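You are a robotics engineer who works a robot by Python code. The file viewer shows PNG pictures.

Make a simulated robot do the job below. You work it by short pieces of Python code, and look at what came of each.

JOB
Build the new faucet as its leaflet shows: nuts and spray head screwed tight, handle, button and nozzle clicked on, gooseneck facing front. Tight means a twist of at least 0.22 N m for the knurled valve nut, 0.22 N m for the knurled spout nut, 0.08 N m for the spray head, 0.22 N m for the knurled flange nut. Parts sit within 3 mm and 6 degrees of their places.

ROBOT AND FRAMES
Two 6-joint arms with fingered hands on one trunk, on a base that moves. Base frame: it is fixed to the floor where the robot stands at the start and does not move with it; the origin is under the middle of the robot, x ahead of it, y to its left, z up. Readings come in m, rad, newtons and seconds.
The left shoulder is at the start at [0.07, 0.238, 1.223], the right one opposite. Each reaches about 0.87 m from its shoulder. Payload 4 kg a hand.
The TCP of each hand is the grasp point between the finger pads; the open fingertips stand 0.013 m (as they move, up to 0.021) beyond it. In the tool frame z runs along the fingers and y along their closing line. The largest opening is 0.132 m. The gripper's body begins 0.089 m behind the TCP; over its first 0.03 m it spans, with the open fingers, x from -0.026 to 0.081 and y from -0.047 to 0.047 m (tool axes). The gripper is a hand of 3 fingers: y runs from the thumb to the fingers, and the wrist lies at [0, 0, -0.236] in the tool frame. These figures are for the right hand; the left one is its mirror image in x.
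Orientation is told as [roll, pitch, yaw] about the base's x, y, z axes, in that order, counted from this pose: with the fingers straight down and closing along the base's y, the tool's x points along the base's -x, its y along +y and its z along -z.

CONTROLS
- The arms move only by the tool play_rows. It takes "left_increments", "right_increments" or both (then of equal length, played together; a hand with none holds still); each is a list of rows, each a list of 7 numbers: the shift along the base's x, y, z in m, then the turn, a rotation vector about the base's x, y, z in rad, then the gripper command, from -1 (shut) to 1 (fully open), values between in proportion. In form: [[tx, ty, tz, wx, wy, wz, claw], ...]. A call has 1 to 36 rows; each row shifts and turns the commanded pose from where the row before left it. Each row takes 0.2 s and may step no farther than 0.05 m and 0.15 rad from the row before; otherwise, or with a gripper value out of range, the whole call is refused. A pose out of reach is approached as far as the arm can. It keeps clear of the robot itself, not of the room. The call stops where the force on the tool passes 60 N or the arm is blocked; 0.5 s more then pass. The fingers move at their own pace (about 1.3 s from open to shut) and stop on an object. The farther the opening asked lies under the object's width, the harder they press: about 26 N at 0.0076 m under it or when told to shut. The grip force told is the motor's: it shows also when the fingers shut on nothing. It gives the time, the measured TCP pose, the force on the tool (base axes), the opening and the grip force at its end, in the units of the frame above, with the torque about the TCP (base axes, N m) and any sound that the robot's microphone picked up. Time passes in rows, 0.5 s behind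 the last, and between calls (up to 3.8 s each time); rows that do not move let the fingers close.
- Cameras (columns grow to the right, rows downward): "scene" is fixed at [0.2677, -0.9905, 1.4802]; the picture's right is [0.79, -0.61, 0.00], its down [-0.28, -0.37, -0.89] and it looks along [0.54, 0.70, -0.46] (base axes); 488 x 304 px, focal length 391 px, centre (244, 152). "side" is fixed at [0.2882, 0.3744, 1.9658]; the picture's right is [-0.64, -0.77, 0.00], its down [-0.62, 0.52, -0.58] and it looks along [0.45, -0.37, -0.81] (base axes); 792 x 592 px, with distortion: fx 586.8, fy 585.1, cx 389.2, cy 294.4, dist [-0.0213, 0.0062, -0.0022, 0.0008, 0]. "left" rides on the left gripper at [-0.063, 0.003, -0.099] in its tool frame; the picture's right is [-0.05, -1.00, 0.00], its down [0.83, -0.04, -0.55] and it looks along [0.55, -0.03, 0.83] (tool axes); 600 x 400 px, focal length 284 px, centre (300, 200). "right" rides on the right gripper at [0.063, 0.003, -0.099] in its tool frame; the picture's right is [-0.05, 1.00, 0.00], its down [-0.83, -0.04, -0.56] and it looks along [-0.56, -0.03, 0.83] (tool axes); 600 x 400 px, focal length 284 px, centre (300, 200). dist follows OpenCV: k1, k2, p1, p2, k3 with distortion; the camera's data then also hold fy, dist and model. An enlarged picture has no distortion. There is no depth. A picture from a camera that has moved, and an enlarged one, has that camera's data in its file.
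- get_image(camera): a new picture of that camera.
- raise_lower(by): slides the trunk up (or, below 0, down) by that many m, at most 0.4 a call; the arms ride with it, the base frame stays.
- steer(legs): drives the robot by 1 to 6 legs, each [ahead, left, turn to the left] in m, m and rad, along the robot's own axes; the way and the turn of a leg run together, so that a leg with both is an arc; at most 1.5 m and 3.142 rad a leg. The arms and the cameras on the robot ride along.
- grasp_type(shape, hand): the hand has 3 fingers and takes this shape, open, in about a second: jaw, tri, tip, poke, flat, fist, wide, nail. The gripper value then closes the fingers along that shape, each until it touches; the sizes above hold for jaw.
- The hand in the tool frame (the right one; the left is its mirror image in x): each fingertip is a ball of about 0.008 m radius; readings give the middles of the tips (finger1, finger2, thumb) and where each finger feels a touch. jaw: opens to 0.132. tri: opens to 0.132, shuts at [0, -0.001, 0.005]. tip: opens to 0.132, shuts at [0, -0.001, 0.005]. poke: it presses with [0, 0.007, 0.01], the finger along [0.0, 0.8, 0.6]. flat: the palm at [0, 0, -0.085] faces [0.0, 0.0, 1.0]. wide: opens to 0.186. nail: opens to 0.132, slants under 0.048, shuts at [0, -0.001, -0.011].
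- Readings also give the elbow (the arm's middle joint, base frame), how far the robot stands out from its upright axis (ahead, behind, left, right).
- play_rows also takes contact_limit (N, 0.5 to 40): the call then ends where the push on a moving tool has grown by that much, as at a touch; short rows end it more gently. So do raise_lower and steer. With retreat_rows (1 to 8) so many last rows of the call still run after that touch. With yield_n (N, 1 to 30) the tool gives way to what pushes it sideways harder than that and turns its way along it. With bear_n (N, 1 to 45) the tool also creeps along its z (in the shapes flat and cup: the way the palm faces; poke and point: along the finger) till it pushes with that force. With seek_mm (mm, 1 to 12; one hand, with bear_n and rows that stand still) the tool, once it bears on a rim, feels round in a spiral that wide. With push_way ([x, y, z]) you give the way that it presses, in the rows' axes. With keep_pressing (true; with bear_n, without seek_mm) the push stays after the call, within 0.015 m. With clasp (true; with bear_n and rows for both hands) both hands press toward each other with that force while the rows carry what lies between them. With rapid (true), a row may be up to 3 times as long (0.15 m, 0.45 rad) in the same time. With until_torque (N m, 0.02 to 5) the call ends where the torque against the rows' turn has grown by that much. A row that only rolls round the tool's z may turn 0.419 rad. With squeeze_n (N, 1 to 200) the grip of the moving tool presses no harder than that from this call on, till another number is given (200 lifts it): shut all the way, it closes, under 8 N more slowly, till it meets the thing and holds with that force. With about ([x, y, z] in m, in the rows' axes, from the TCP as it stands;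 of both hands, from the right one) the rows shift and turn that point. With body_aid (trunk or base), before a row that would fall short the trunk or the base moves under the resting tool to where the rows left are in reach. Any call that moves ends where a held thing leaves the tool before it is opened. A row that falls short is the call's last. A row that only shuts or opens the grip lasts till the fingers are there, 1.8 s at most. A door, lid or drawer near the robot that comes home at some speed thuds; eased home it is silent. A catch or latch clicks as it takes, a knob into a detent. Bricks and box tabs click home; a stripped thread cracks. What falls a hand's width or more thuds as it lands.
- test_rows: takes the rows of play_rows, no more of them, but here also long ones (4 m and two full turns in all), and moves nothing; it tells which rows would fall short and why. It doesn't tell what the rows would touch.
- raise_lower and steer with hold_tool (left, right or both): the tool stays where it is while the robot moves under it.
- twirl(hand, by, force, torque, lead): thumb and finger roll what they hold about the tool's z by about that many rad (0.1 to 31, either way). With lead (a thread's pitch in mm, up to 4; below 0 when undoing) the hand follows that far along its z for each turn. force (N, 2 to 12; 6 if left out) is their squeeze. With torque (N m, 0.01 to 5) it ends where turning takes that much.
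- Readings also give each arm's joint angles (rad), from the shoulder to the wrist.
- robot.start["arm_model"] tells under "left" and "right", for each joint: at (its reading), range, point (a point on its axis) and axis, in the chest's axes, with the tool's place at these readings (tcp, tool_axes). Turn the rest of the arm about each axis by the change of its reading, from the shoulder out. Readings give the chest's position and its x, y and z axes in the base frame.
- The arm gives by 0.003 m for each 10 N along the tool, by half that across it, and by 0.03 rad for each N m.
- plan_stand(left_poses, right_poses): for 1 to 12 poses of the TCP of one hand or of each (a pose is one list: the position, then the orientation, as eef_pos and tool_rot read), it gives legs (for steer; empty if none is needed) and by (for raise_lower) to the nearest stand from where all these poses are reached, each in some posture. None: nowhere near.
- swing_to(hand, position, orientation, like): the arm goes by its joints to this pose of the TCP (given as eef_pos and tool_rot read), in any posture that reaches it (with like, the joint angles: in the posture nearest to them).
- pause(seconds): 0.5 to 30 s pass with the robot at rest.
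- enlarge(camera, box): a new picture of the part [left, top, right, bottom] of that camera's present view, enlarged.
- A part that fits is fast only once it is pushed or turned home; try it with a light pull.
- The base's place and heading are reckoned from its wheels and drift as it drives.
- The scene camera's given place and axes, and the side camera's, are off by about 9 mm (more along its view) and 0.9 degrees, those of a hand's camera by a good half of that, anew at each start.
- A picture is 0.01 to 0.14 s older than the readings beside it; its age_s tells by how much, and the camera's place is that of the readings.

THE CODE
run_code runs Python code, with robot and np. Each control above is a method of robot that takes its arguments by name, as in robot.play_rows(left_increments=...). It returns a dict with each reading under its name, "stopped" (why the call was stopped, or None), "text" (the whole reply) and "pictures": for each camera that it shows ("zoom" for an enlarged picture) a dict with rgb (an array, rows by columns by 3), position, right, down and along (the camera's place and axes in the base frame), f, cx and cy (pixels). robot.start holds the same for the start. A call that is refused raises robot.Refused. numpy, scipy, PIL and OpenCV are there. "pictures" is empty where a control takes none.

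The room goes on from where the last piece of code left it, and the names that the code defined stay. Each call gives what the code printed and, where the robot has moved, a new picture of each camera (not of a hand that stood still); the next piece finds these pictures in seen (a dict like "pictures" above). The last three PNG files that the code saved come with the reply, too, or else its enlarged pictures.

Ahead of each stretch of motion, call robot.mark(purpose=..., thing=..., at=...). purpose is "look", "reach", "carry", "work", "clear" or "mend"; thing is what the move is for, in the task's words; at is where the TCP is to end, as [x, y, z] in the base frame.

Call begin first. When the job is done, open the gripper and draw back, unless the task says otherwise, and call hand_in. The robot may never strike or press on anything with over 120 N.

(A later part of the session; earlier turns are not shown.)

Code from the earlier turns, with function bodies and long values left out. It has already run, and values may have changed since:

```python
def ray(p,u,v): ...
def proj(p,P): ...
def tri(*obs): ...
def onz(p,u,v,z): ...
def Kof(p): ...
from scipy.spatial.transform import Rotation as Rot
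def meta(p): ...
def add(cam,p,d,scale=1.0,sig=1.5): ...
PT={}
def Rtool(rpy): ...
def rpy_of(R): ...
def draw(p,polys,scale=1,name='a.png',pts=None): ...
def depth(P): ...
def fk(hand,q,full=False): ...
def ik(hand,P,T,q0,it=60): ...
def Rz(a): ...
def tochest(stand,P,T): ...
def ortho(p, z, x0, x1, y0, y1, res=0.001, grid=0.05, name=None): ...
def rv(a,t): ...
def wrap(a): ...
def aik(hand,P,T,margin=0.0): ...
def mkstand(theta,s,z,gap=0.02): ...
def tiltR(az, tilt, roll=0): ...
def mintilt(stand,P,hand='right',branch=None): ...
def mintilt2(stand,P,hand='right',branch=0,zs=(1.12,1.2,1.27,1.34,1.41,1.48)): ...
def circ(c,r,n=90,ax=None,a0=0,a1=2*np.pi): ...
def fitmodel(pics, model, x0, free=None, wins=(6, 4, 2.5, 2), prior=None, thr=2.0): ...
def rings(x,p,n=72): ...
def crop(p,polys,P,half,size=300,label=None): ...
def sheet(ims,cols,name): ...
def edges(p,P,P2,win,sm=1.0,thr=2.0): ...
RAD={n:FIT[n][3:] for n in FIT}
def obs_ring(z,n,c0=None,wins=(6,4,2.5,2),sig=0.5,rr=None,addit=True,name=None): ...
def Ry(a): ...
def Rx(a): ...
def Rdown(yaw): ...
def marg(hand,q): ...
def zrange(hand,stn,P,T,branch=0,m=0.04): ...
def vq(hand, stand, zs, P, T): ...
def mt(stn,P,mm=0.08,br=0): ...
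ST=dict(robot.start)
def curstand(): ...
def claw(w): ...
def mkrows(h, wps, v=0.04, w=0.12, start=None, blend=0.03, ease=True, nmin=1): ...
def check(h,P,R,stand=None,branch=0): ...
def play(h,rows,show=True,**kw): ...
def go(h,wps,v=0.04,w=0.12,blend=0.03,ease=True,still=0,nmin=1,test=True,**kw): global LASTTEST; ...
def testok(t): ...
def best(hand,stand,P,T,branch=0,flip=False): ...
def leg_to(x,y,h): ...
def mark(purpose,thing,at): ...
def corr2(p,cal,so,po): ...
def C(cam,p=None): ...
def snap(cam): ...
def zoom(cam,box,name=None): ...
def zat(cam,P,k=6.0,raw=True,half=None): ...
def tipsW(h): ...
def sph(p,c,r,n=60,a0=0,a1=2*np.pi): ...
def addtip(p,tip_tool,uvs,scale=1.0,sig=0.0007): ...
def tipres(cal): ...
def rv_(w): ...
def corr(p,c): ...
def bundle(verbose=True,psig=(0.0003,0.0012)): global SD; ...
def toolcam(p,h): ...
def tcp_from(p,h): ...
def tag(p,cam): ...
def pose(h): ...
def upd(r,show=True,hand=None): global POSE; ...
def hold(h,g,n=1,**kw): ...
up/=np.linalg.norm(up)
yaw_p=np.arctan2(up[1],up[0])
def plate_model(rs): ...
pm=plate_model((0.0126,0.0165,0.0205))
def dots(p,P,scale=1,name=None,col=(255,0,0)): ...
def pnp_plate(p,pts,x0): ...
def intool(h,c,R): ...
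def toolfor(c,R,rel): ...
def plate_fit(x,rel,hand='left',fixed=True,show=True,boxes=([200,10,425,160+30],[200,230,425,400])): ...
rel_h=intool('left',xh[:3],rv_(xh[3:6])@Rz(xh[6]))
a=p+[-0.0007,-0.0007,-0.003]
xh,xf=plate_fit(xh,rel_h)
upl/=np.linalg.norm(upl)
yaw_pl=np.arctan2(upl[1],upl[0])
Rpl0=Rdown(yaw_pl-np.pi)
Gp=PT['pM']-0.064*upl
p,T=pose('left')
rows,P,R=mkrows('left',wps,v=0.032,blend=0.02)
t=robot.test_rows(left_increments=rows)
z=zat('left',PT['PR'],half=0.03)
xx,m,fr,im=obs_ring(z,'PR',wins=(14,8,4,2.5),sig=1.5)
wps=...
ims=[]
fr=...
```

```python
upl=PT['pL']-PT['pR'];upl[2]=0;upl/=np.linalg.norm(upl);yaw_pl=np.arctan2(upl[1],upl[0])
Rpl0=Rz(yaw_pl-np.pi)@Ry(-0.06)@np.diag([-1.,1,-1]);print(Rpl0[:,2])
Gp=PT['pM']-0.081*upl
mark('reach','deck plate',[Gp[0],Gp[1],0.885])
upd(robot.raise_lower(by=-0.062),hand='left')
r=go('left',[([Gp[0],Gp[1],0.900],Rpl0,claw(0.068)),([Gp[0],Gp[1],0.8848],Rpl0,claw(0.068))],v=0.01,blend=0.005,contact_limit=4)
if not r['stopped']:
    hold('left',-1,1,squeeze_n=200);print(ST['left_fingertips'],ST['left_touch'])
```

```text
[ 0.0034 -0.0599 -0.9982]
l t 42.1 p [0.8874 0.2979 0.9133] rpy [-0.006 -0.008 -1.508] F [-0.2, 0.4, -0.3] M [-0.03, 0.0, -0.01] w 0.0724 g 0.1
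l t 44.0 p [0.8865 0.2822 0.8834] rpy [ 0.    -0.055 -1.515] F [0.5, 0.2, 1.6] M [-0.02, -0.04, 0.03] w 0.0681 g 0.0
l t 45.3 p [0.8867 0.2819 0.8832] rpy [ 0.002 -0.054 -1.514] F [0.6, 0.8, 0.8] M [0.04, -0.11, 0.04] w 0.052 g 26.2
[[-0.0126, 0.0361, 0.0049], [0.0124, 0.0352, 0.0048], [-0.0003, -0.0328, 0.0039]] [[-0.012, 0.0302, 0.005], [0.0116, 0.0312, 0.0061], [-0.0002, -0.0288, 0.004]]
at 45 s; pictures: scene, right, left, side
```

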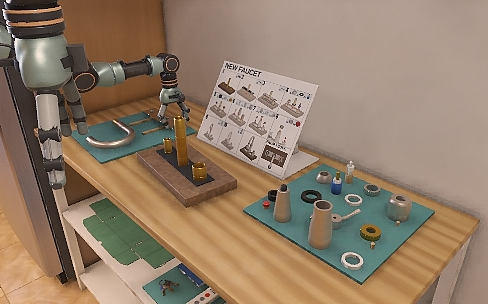

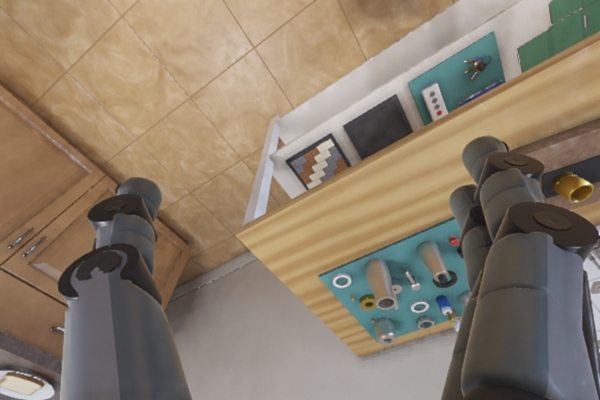

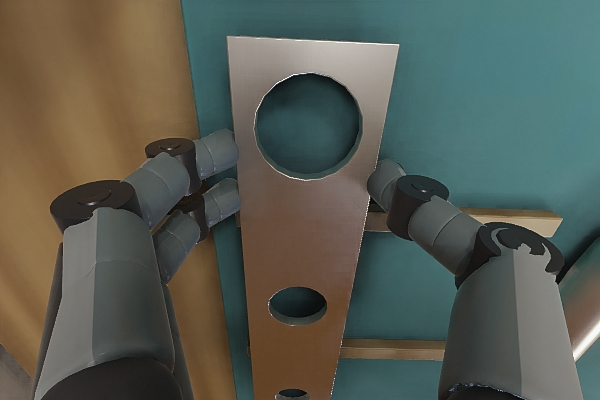

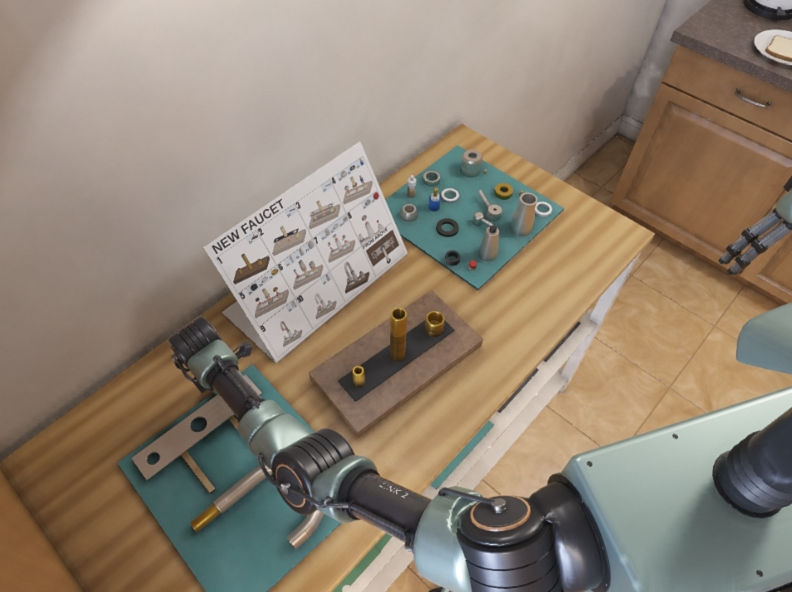

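```python
xP=np.array([*PT['pM'],0,0,0,yaw_pl,0.1325,0.029])
rel0=intool('left',xP[:3],Rz(yaw_pl))
p,T=pose('left')
mark('carry','deck plate',PT['PM']-0.081*up+[0,0,0.02])
go('left',[(p+[0,0,0.03],Rz(yaw_pl-np.pi)@Ry(0.02)@np.diag([-1.,1,-1]))],v=0.01,still=2)
print(ST['left_fingertips'],ST['left_touch'])
```

```text
l t 46.8 p [0.8897 0.2828 0.9129] rpy [-0.005  0.011 -1.516] F [-0.1, 0.2, -2.2] M [-0.11, -0.06, -0.03] w 0.0521 g 26.0
[[-0.0126, 0.0361, 0.0049], [0.0124, 0.0352, 0.0048], [-0.0006, -0.0345, 0.0042]] [[-0.0121, 0.0298, 0.0044], [0.0114, 0.0299, 0.0047], [-0.0004, -0.0286, 0.0041]]
at 47 s; pictures: scene, left, side
```

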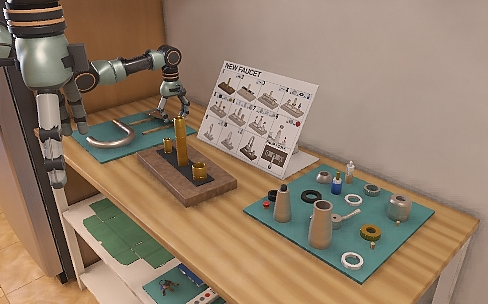

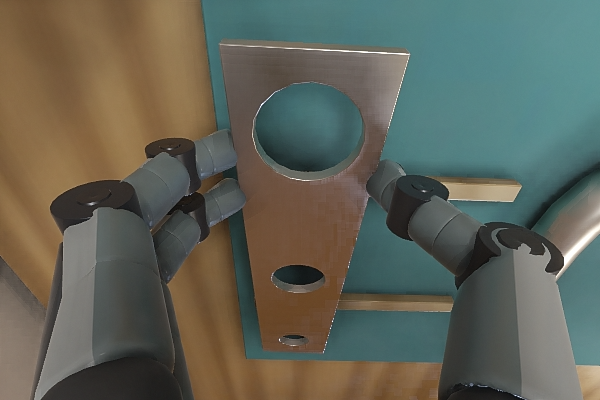

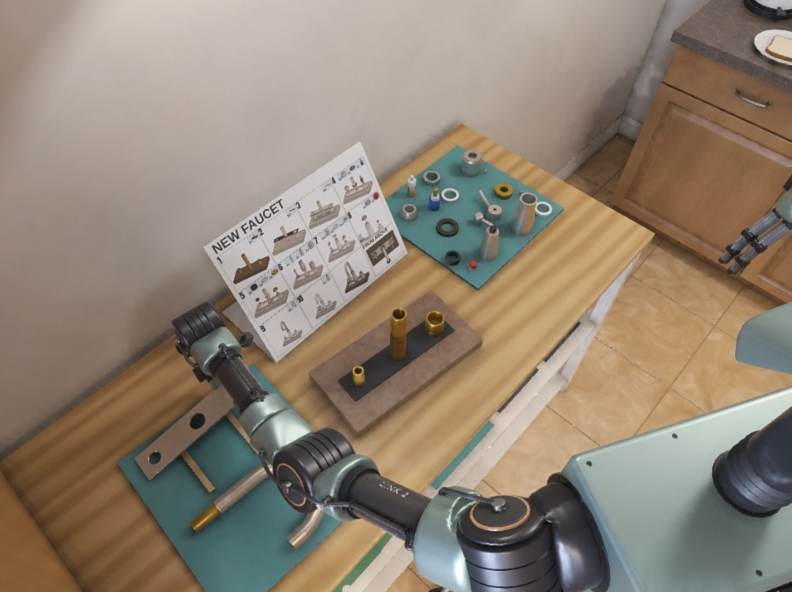

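```python
full=C(snap('left'));x0=xP.copy();x0[2]+=0.015;x0[3]=-0.2
x=pnp_plate(full,{'L':(293,340),'M':(298,278),'R':(309,131),'fr':(219,46),'nr':(410,53),'fl':(264,351),'nl':(323,352)},x0);print(x)
x,m,fr=fitmodel([full],pm,x,free=[0,1,2,3,4,5],wins=(3,2));print(x,m,fr)
hz=[C(zoom('left',[200,20,425,190])),C(zoom('left',[200,230,425,380]))]
x,m,fr=fitmodel(hz,pm,x,free=[0,1,2,3,4,5,7,8],wins=(4,3,2));print(x,m,fr)
sheet([dots(h,pm(x,h)[0],1.4) for h in hz],2,'a.png')
R=rv_(x[3:6])@Rz(x[6]);print('left end underside',x[:3]+R@[x[7],0,-0.006],'at left slat',x[:3]+R@[0.052,0,-0.006])
s1=zat('scene',x[:3],6,raw=False);dots(s1,pm(x,s1)[0],2,'b.png');xP2=x.copy()
```

```text
pnp rms 1.6120381689619854
[ 0.8855  0.3624  0.8971 -0.1611 -0.0179  0.0005  1.627   0.1325  0.029 ]
[ 0.8855  0.3624  0.8988 -0.1667  0.0107  0.0003  1.627   0.1325  0.029 ] 0.2391615331437118 0.8719512195121951
[ 0.8857  0.3623  0.8991 -0.1698  0.0127 -0.0005  1.627   0.1325  0.0287] 0.3242612148759897 0.8115015974440895
left end underside [0.8781 0.4916 0.8709] at left slat [0.8826 0.4124 0.8845]
at 47 s; pictures: a.png, b.png
```

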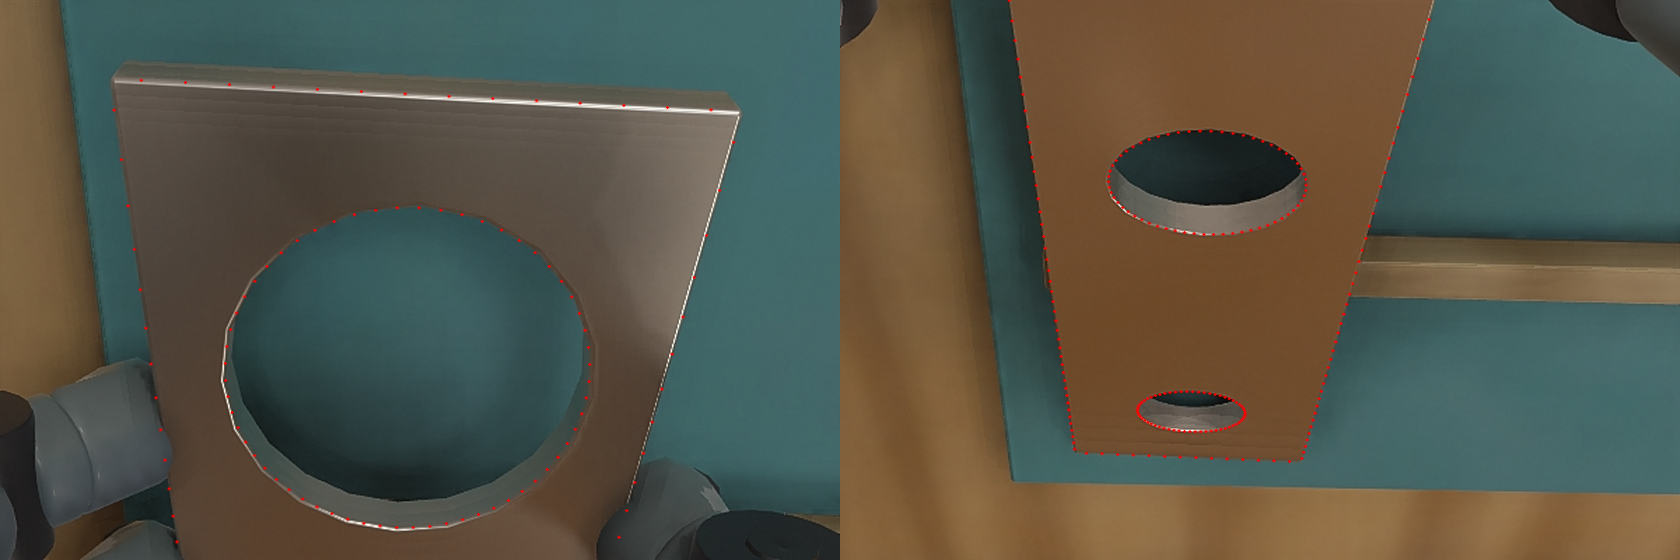

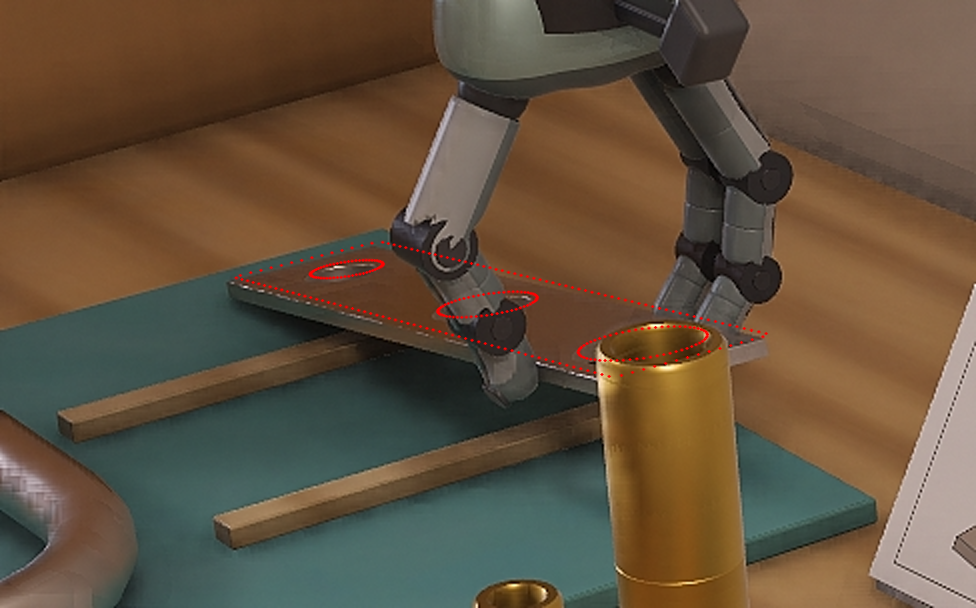

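```python
Rv=Rdown(yaw_pl-np.pi)
mark('mend','deck plate',[Gp[0],Gp[1],0.885])
r=go('left',[([Gp[0]+0.002,Gp[1],0.8852],Rv)],v=0.008,contact_limit=8)
hold('left',claw(0.07),1)
Gc=PT['pM']+0.003*upl
mark('reach','deck plate',[Gc[0],Gc[1],0.884])
p,T=pose('left')
go('left',[(p+[0,0.003,0.016],Rv),([Gc[0],Gc[1]-0.004,0.903],Rv)],v=0.025,blend=0.006)
full=C(snap('left'));x=xP.copy();x[7:]=[0.1325,0.0287]
x,m,fr=fitmodel([full],pm,x,free=[0,1,5],wins=(10,7,5,3,2));print(x,m,fr)
dots(full,pm(x,full)[0],2,'a.png');xP=x.copy()
```

```text
l t 48.4 p [0.8888 0.2828 0.8859] rpy [ 0.002  0.012 -1.514] F [0.5, 0.5, 0.1] M [0.08, 0.0, 0.04] w 0.0522 g 26.0
l t 49.5 p [0.8886 0.2827 0.8861] rpy [ 0.001  0.01  -1.514] F [-0.9, -0.3, 0.5] M [0.01, 0.0, 0.01] w 0.0697 g 0.1
l t 51.1 p [0.8823 0.3602 0.9028] rpy [ 0.002 -0.004 -1.513] F [0.0, 0.3, 0.0] M [0.01, -0.01, 0.03] w 0.0697 g 0.1
[0.8839 0.3631 0.8831 0.     0.     0.002  1.627  0.1325 0.0287] 0.4883544368257605 0.7767857142857143
at 51 s; pictures: scene, left, side, a.png
```

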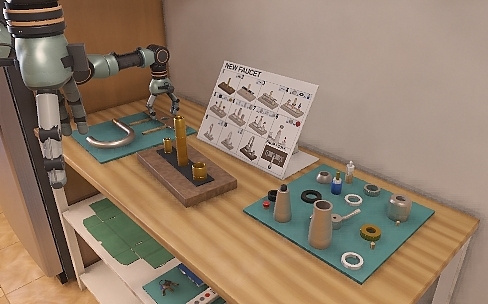

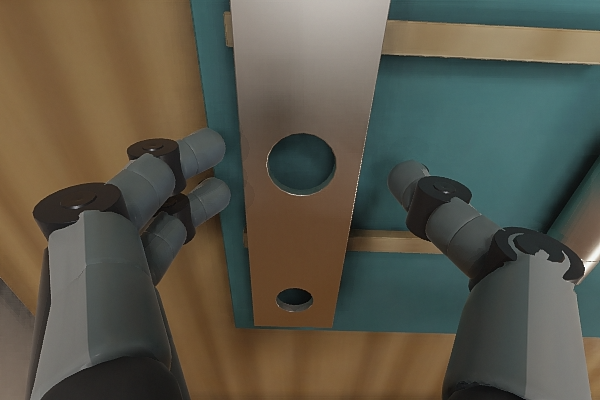

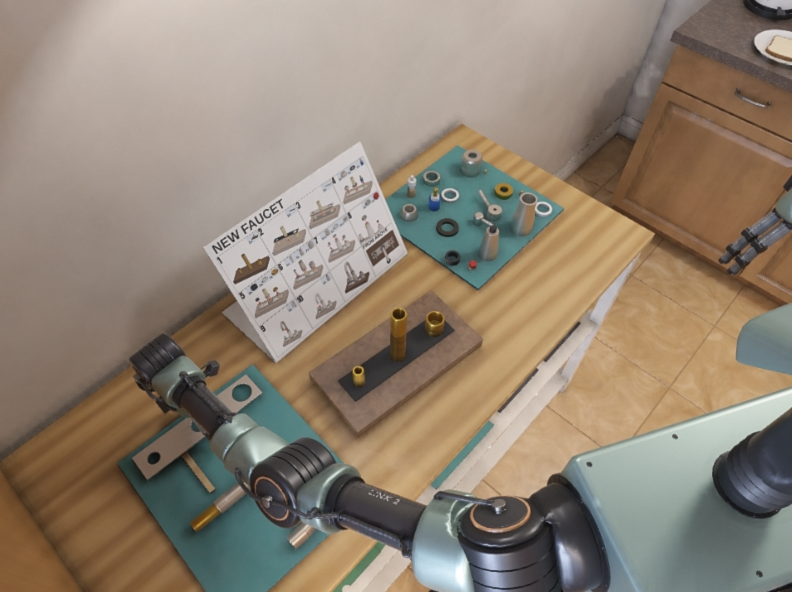

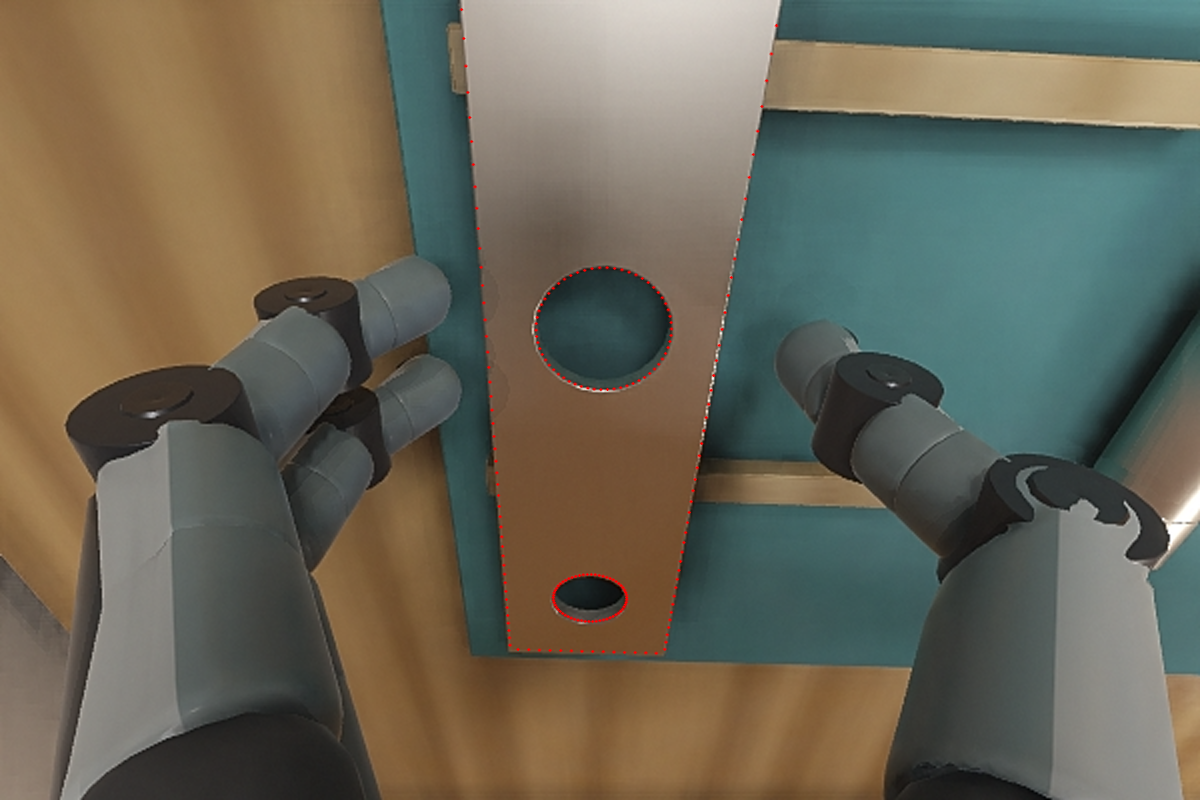

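```python
yaw_pl=xP[6]+xP[5];upl=np.array([np.cos(yaw_pl),np.sin(yaw_pl),0]);Rv=Rdown(yaw_pl-np.pi);Gc=xP[:3]+0.004*upl
mark('reach','deck plate',[Gc[0],Gc[1],0.8845])
r=go('left',[([Gc[0],Gc[1],0.895],Rv),([Gc[0],Gc[1],0.8848],Rv)],v=0.01,blend=0.004,contact_limit=4)
hold('left',-1,1);print(ST['left_touch'])
rel_h=intool('left',xP[:3],Rz(yaw_pl))
mark('carry','deck plate',PT['PM']+[0,0,0.02])
print(ST['trunk travel left (down, up)'])
upd(robot.raise_lower(by=0.178),hand='left');print(curstand())
xh,xf=plate_fit(xP,rel_h,fixed=False,boxes=([200,0,425,150],[200,150,425,360]))
Rpl=rv_(xh[3:6])@Rz(xh[6]);rel_h=intool('left',xh[:3],Rpl);print(rel_h)
Hp,HR=toolfor(PT['PM']+[0,0,0.006+0.009],Rz(yaw_p),rel_h)
wps=[([0.85,0.25,1.066],None),([0.815,0.09,1.074],HR),([0.79,-0.02,1.075],HR),([0.765,Hp[1],1.075],HR),(Hp,HR)]
rows,P,R=mkrows('left',wps,v=0.03,blend=0.015);print(check('left',P,R));print(robot.test_rows(left_increments=rows)['text'])
```

```text
l t 52.3 p [0.8829 0.3652 0.8847] rpy [-0.    -0.003 -1.513] F [-0.5, -0.1, 0.3] M [0.02, 0.02, -0.04] w 0.0697 g 0.0
l t 54.4 p [0.8828 0.3654 0.8845] rpy [-0.001 -0.003 -1.513] F [-0.4, 0.4, 0.3] M [0.01, 0.01, 0.01] w 0.0524 g 25.9
[[-0.0112, 0.0289, 0.0053], [0.0124, 0.0285, 0.0044], [-0.0004, -0.0294, 0.003]]
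[-0.757, 0.183]
l t 57.1 p [0.8865 0.3665 1.063 ] rpy [ 0.001 -0.005 -1.514] F [0.5, -0.7, -2.8] M [-0.01, 0.02, -0.01] w 0.0523 g 25.9
(0.1466, 0.0021, -0.405, 1.4871)
hand  [ 0.8863  0.3619  1.0624 -0.025   0.0097 -0.0025] 0.46 0.8
  holes-posts mm [[132.4, 400.0, 116.0], [139.9, 400.4, 11.3], [147.0, 400.7, 125.8]]
(array([-0.0045, -0.0005,  0.0007]), array([[ 0.9998,  0.003 ,  0.0198],
       [ 0.0027, -0.9999,  0.0126],
       [ 0.0198, -0.0125, -0.9997]]))
(array([-0.02,  0.19,  0.39,  0.36,  0.32,  0.28,  0.25,  0.22,  0.19,  0.17,  0.16,  0.15,  0.14,  0.15,  0.15,  0.14,  0.12,  0.11]), array([ 0.536 , -0.0961,  0.    ,  1.3633, -0.1118, -1.8965,  0.4025]))
every row is in reach
left fingertips at the last pose, as now bent (base frame): [[0.779, -0.047, 1.062], [0.78, -0.023, 1.063], [0.711, -0.034, 1.064]]
at 57 s; pictures: scene, right, left, side, a.png
```

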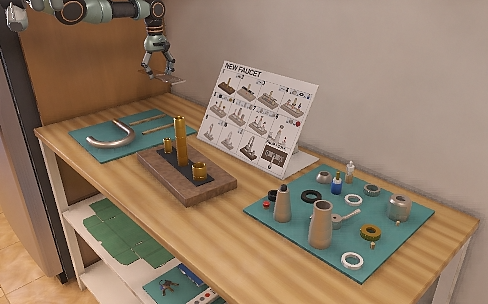

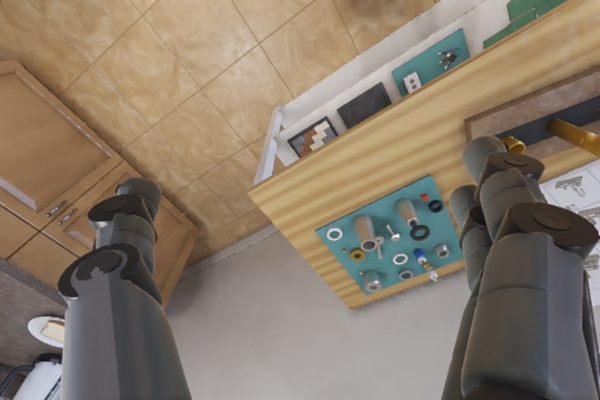

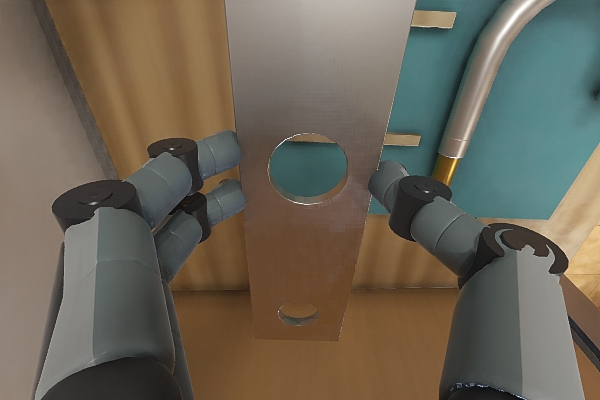

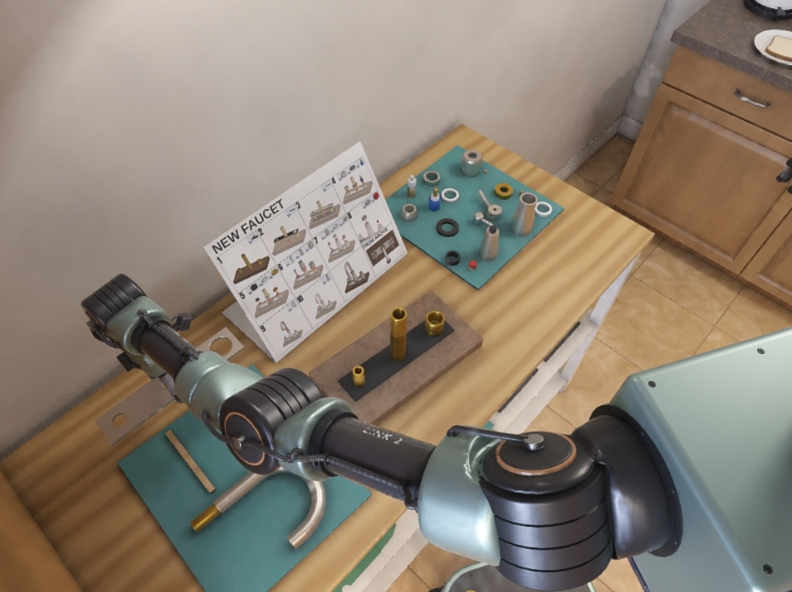

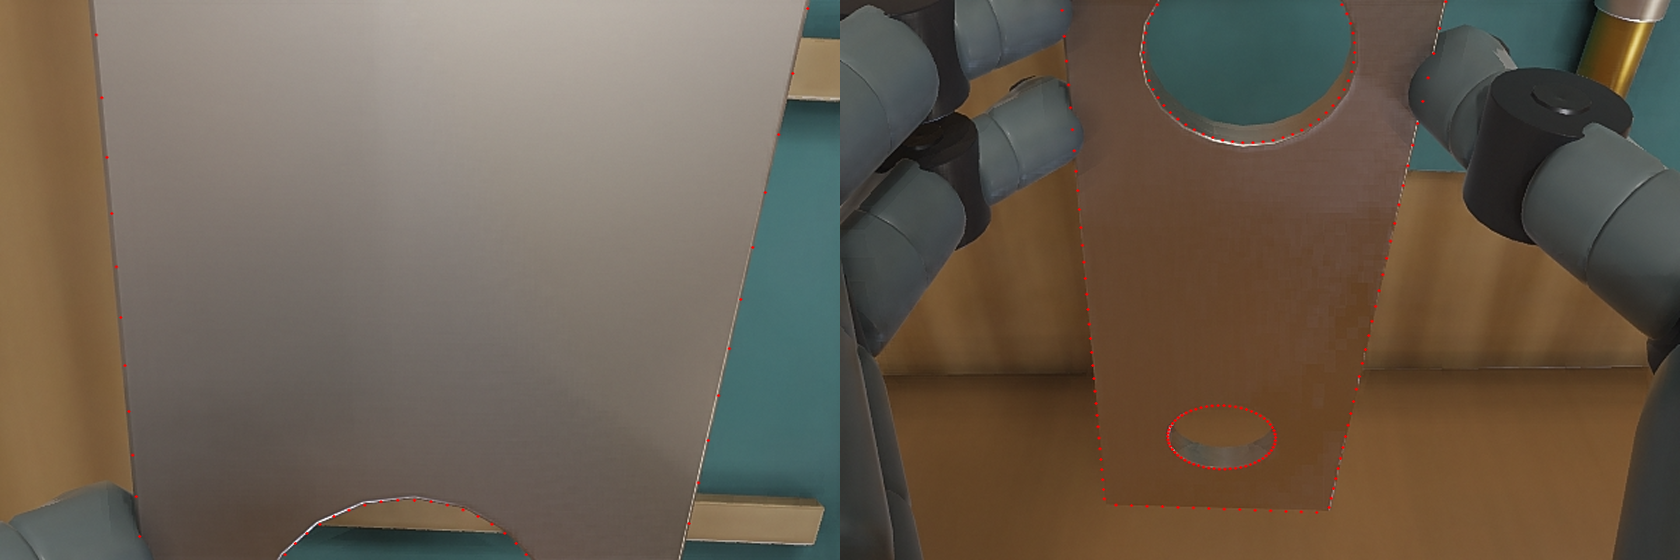

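```python
play('left',rows)
pm=plate_model((0.0128,0.0168,0.0208))
BX=([200,40,425,240],[215,240,395,360])
xh,xf=plate_fit(xh,rel_h,boxes=BX)
```

```text
l t 61.8 p [ 0.7468 -0.0344  1.0673] rpy [ 0.008  0.025 -1.585] F [0.6, -0.5, -4.6] M [0.01, 0.03, -0.01] w 0.0523 g 25.6
hand  [ 0.7461 -0.0385  1.0661 -0.0048 -0.0048 -0.0699] 0.32 0.77
fixed [ 0.7455 -0.0388  1.0672 -0.0131  0.0002 -0.0706] 0.39 0.83
  holes-posts mm [[-0.9, -0.3, 121.7], [-0.3, -0.1, 15.0], [0.0, 0.1, 127.6]]
  holes-posts mm [[-1.4, -0.5, 122.0], [-0.9, -0.3, 16.1], [-0.7, -0.1, 129.5]]
at 62 s; pictures: scene, left, side, a.png, b.png, c.png
```

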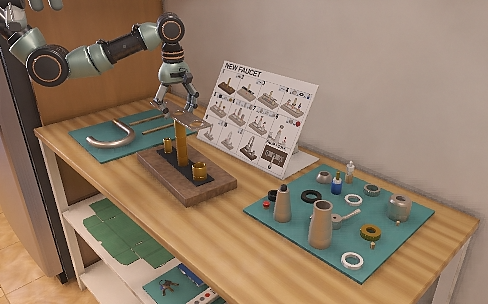

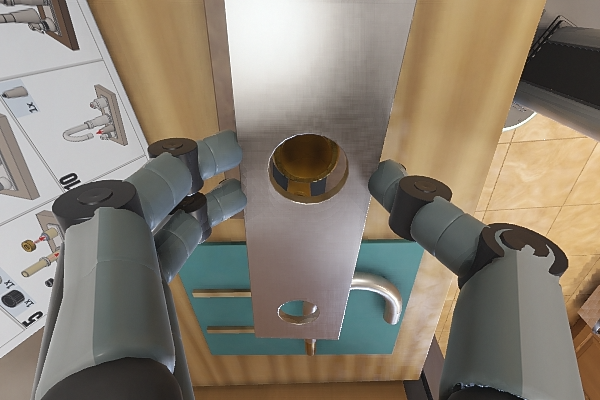

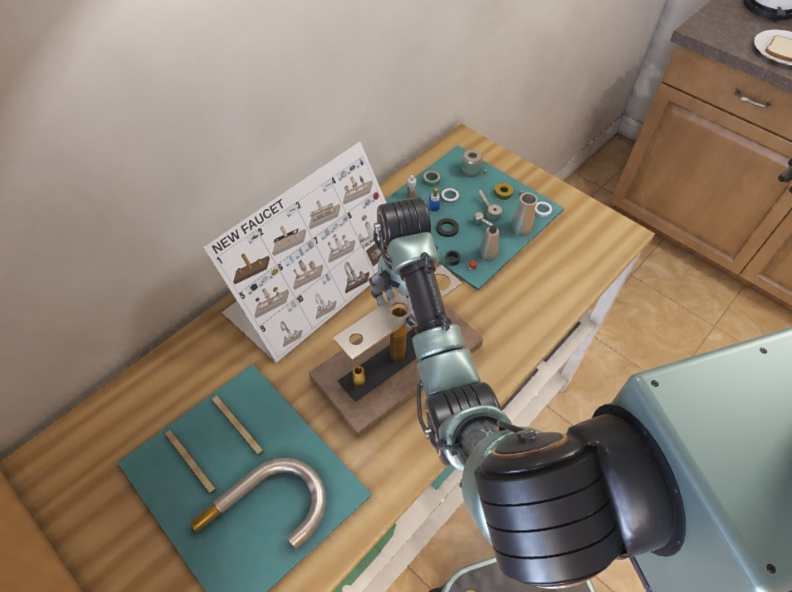

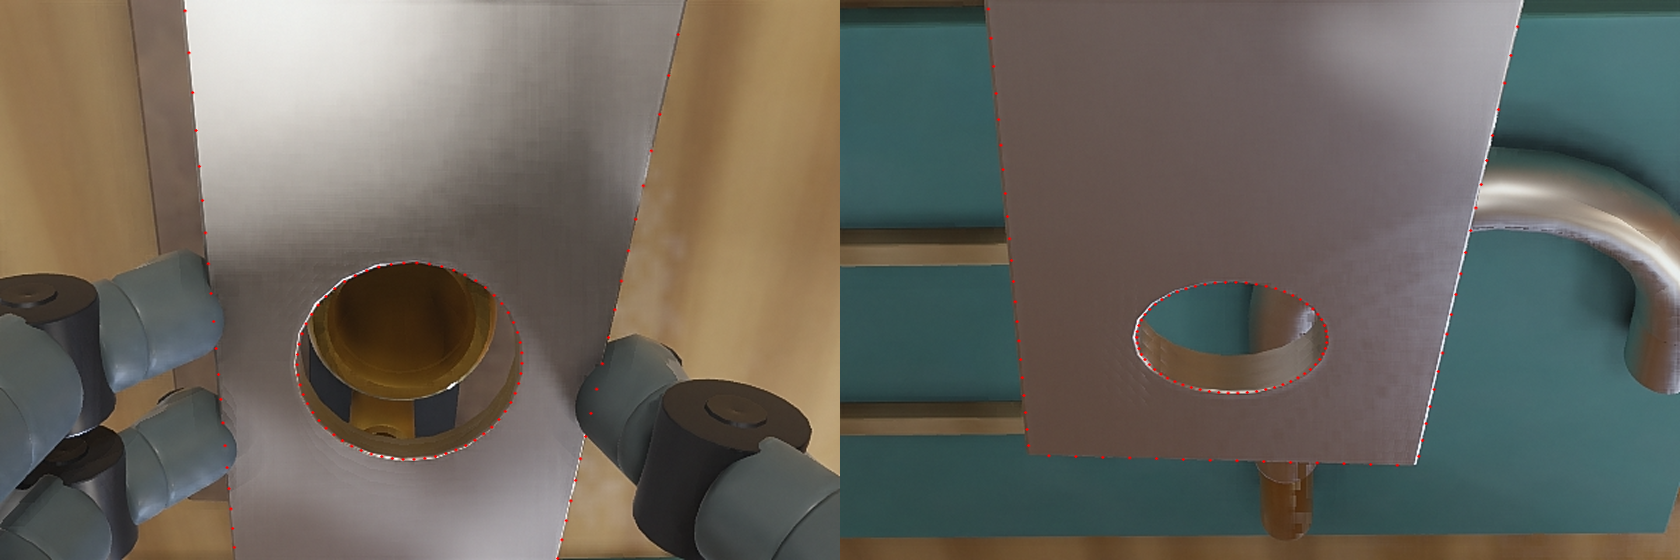

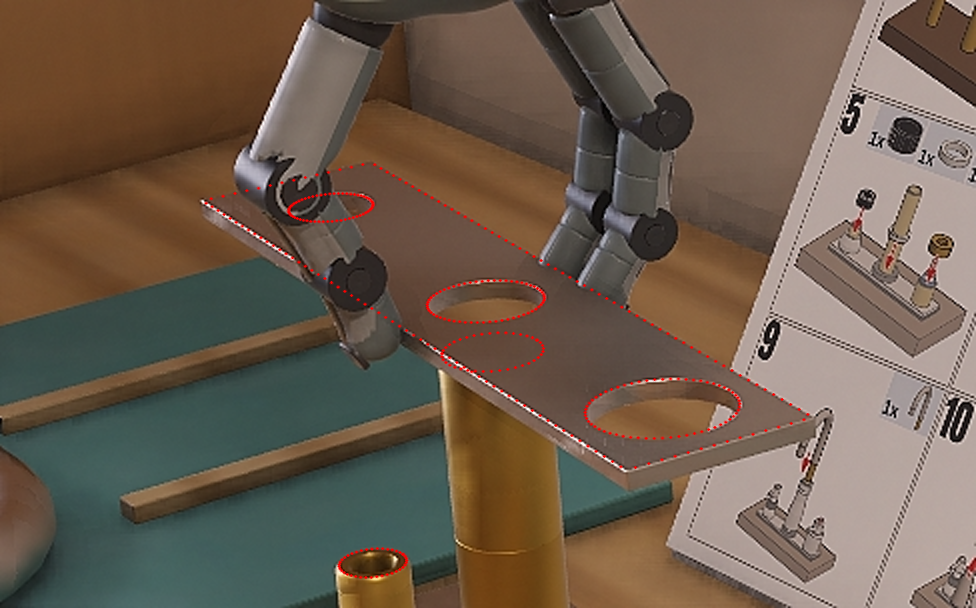

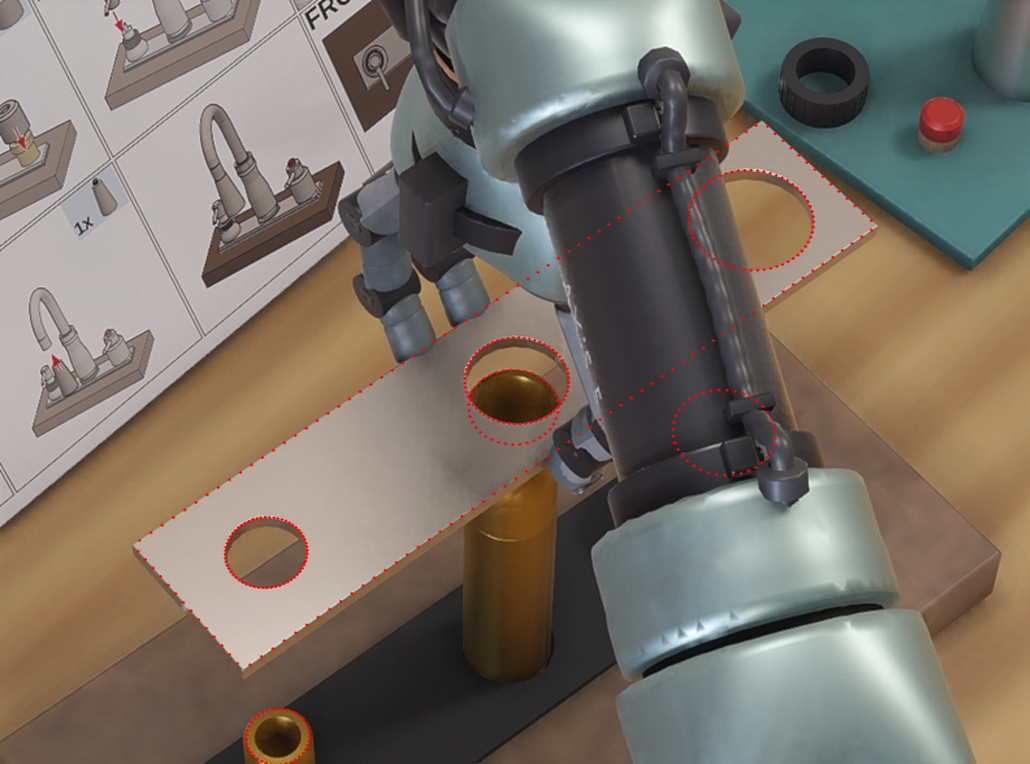

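```python
Rpl=rv_(xh[3:6])@Rz(xh[6]);c=(xh[:3]+xf[:3])/2
rel=intool('left',c,Rpl);rel_h=intool('left',xh[:3],Rpl)
a,RA=toolfor(PT['PM']+[0,0,0.010],Rz(yaw_p),rel)
mark('carry','deck plate',[a[0],a[1],0.972])
r=go('left',[(a,RA),([a[0],a[1],0.979],RA)],v=0.005,blend=0.001,contact_limit=4)
xh,xf=plate_fit(xh,rel_h,boxes=BX)
s1=zat('scene',PT['PM'],6,raw=False);p,T=pose('left')
draw(s1,[(p+np.array([[-.028,-.03,-.085],[.028,-.03,-.085],[.028,.03,-.085],[-.028,.03,-.085],[-.028,-.03,-.085]])@T.T,(255,0,0))],2,'a.png');
```

```text
l t 65.6 p [ 0.7458 -0.0337  1.0007] rpy [ 0.007  0.026 -1.594] F [1.9, 0.2, -3.7] M [-0.02, -0.01, 0.03] w 0.0523 g 25.7
   STOP: stopped in row 17 (left hand): the force on the tool changed by as much as was asked; the commanded pose now lies on the row's line, as far along as the tool got ["stopped in row 17 (left hand): the force on the tool changed by as much as was asked; the commanded pose now lies on the row's line, as far along as the tool got"]
hand  [ 0.7455 -0.0382  0.9992 -0.0046  0.0097 -0.0773] 0.63 0.58
fixed [ 0.7458 -0.0385  0.9987 -0.0129  0.0041 -0.075 ] 0.39 0.78
  holes-posts mm [[-0.8, 0.0, 54.9], [-0.9, 0.3, -51.8], [-1.4, 0.5, 60.7]]
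  holes-posts mm [[-0.8, -0.3, 53.4], [-0.6, -0.0, -52.4], [-0.9, 0.2, 60.9]]
at 66 s; pictures: scene, left, side, b.png, c.png, a.png
```

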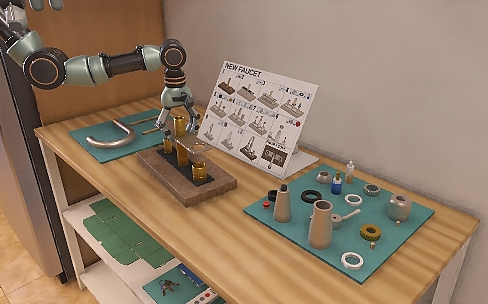

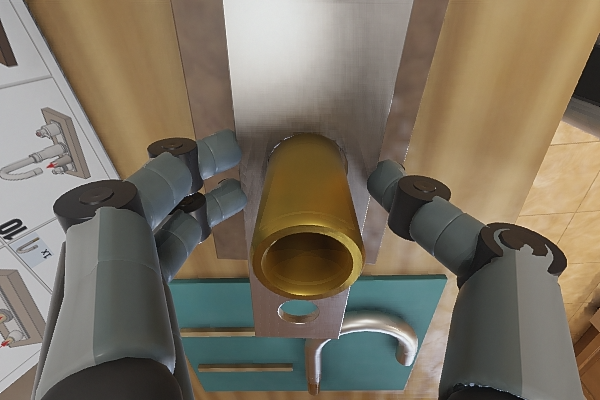

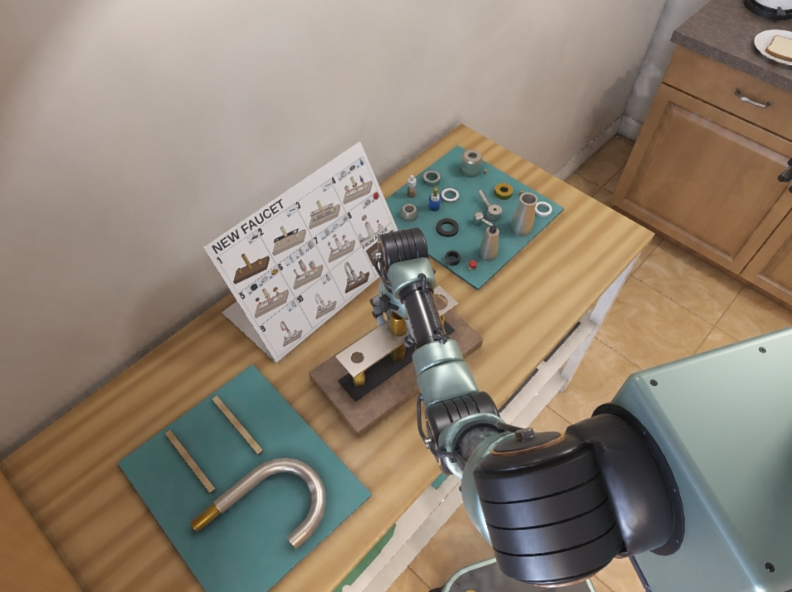

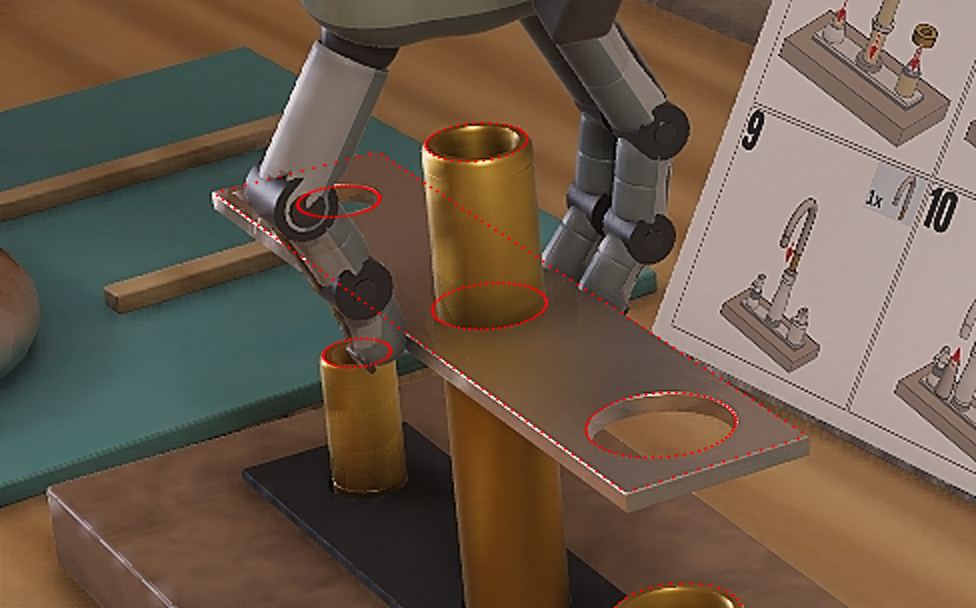

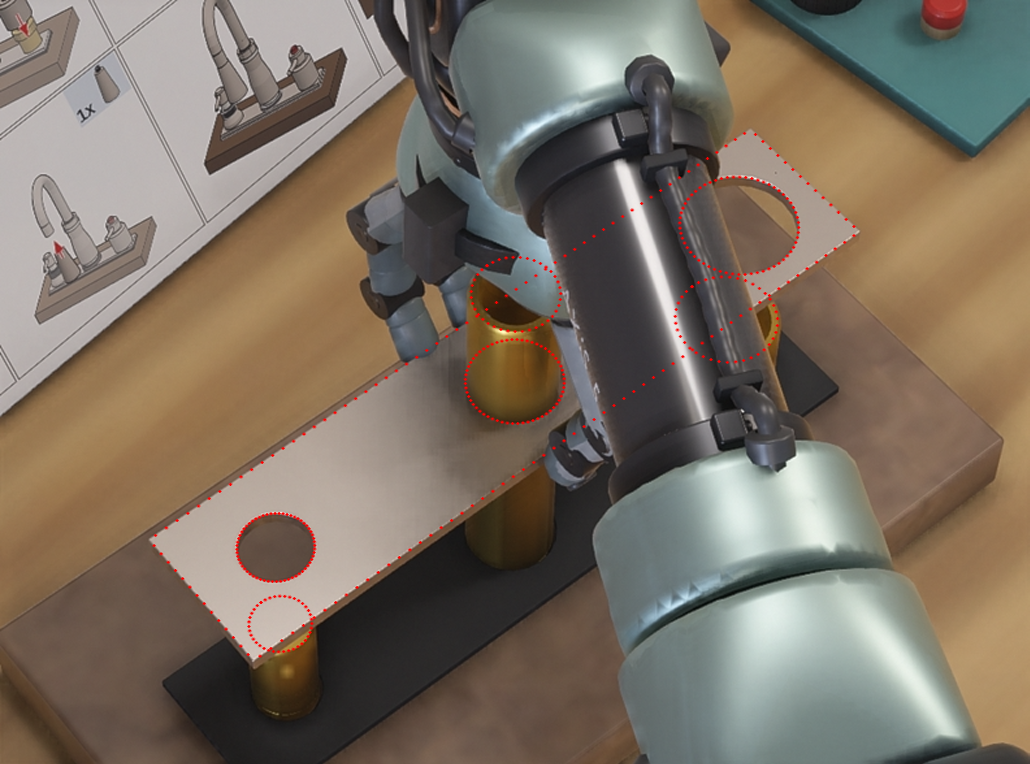

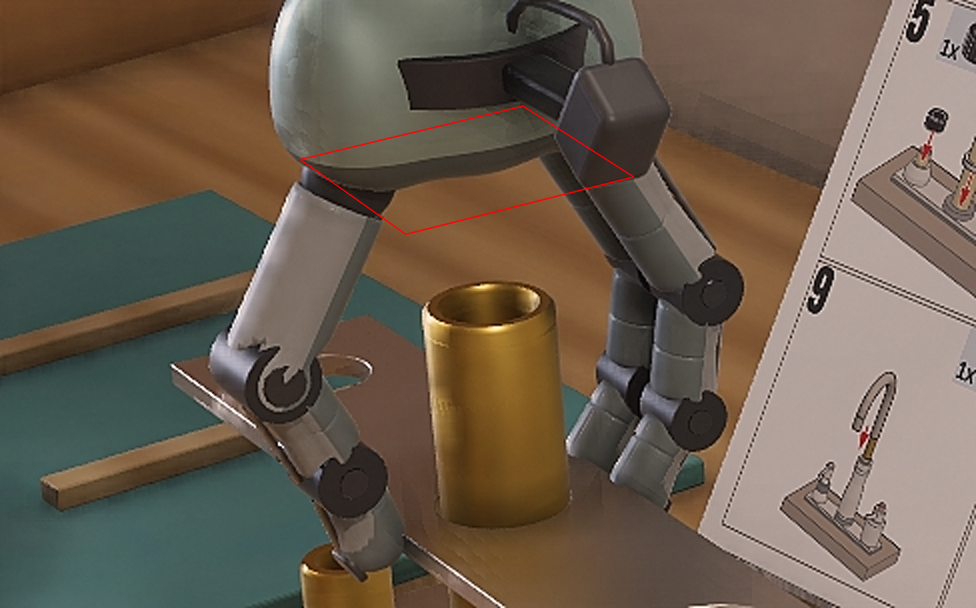

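```python
rel_h=intool('left',xh[:3],rv_(xh[3:6])@Rz(xh[6]))
p,T=pose('left');a=p+[0.0009,0,-0.002]
r=go('left',[(a,T),([a[0],a[1],0.9685],T)],v=0.005,blend=0.001,contact_limit=5)
p,T=pose('left');x=xh.copy();x[:3]=p+T@rel_h[0];x[3:6]=Rot.from_matrix(T@rel_h[1]@Rz(-x[6])).as_rotvec()
s1=zat('scene',x[:3],5,raw=False);s2=zat('side',x[:3],4.5,raw=False)
xf,m,fr=fitmodel([s1,s2],pm,x,free=[0,1,2,3,4,5],wins=(5,3,2));print('fixed',xf[:6],round(m,2),round(fr,2))
PP=np.concatenate([circ(PT[n],RAD[n][1],40) for n in('PL','PM','PR')])
dots(s1,np.concatenate([pm(xf,s1)[0],PP]),2,'b.png');dots(s2,np.concatenate([pm(xf,s2)[0],PP]),1.3,'c.png')
for xx in (x,xf):
    R=rv_(xx[3:6])@Rz(xx[6]);print('  holes-posts mm',[((xx[:3]+R@[o,0,0]-PT[n])*1000).round(1).tolist() for o,n in zip((.1018,0,-.1018),('PL','PM','PR'))])
```

```text
l t 67.6 p [ 0.7467 -0.0344  0.968 ] rpy [ 0.006  0.027 -1.594] F [0.9, 0.9, -1.9] M [-0.01, 0.01, -0.04] w 0.0523 g 25.7
fixed [ 0.7457 -0.0389  0.9666 -0.0153  0.0038 -0.0757] 0.35 0.81
  holes-posts mm [[0.1, -0.6, 22.4], [0.1, -0.4, -84.5], [-0.4, -0.2, 27.9]]
  holes-posts mm [[-0.7, -0.6, 21.1], [-0.7, -0.4, -84.5], [-1.0, -0.2, 29.1]]
at 68 s; pictures: scene, left, side, b.png, c.png
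```

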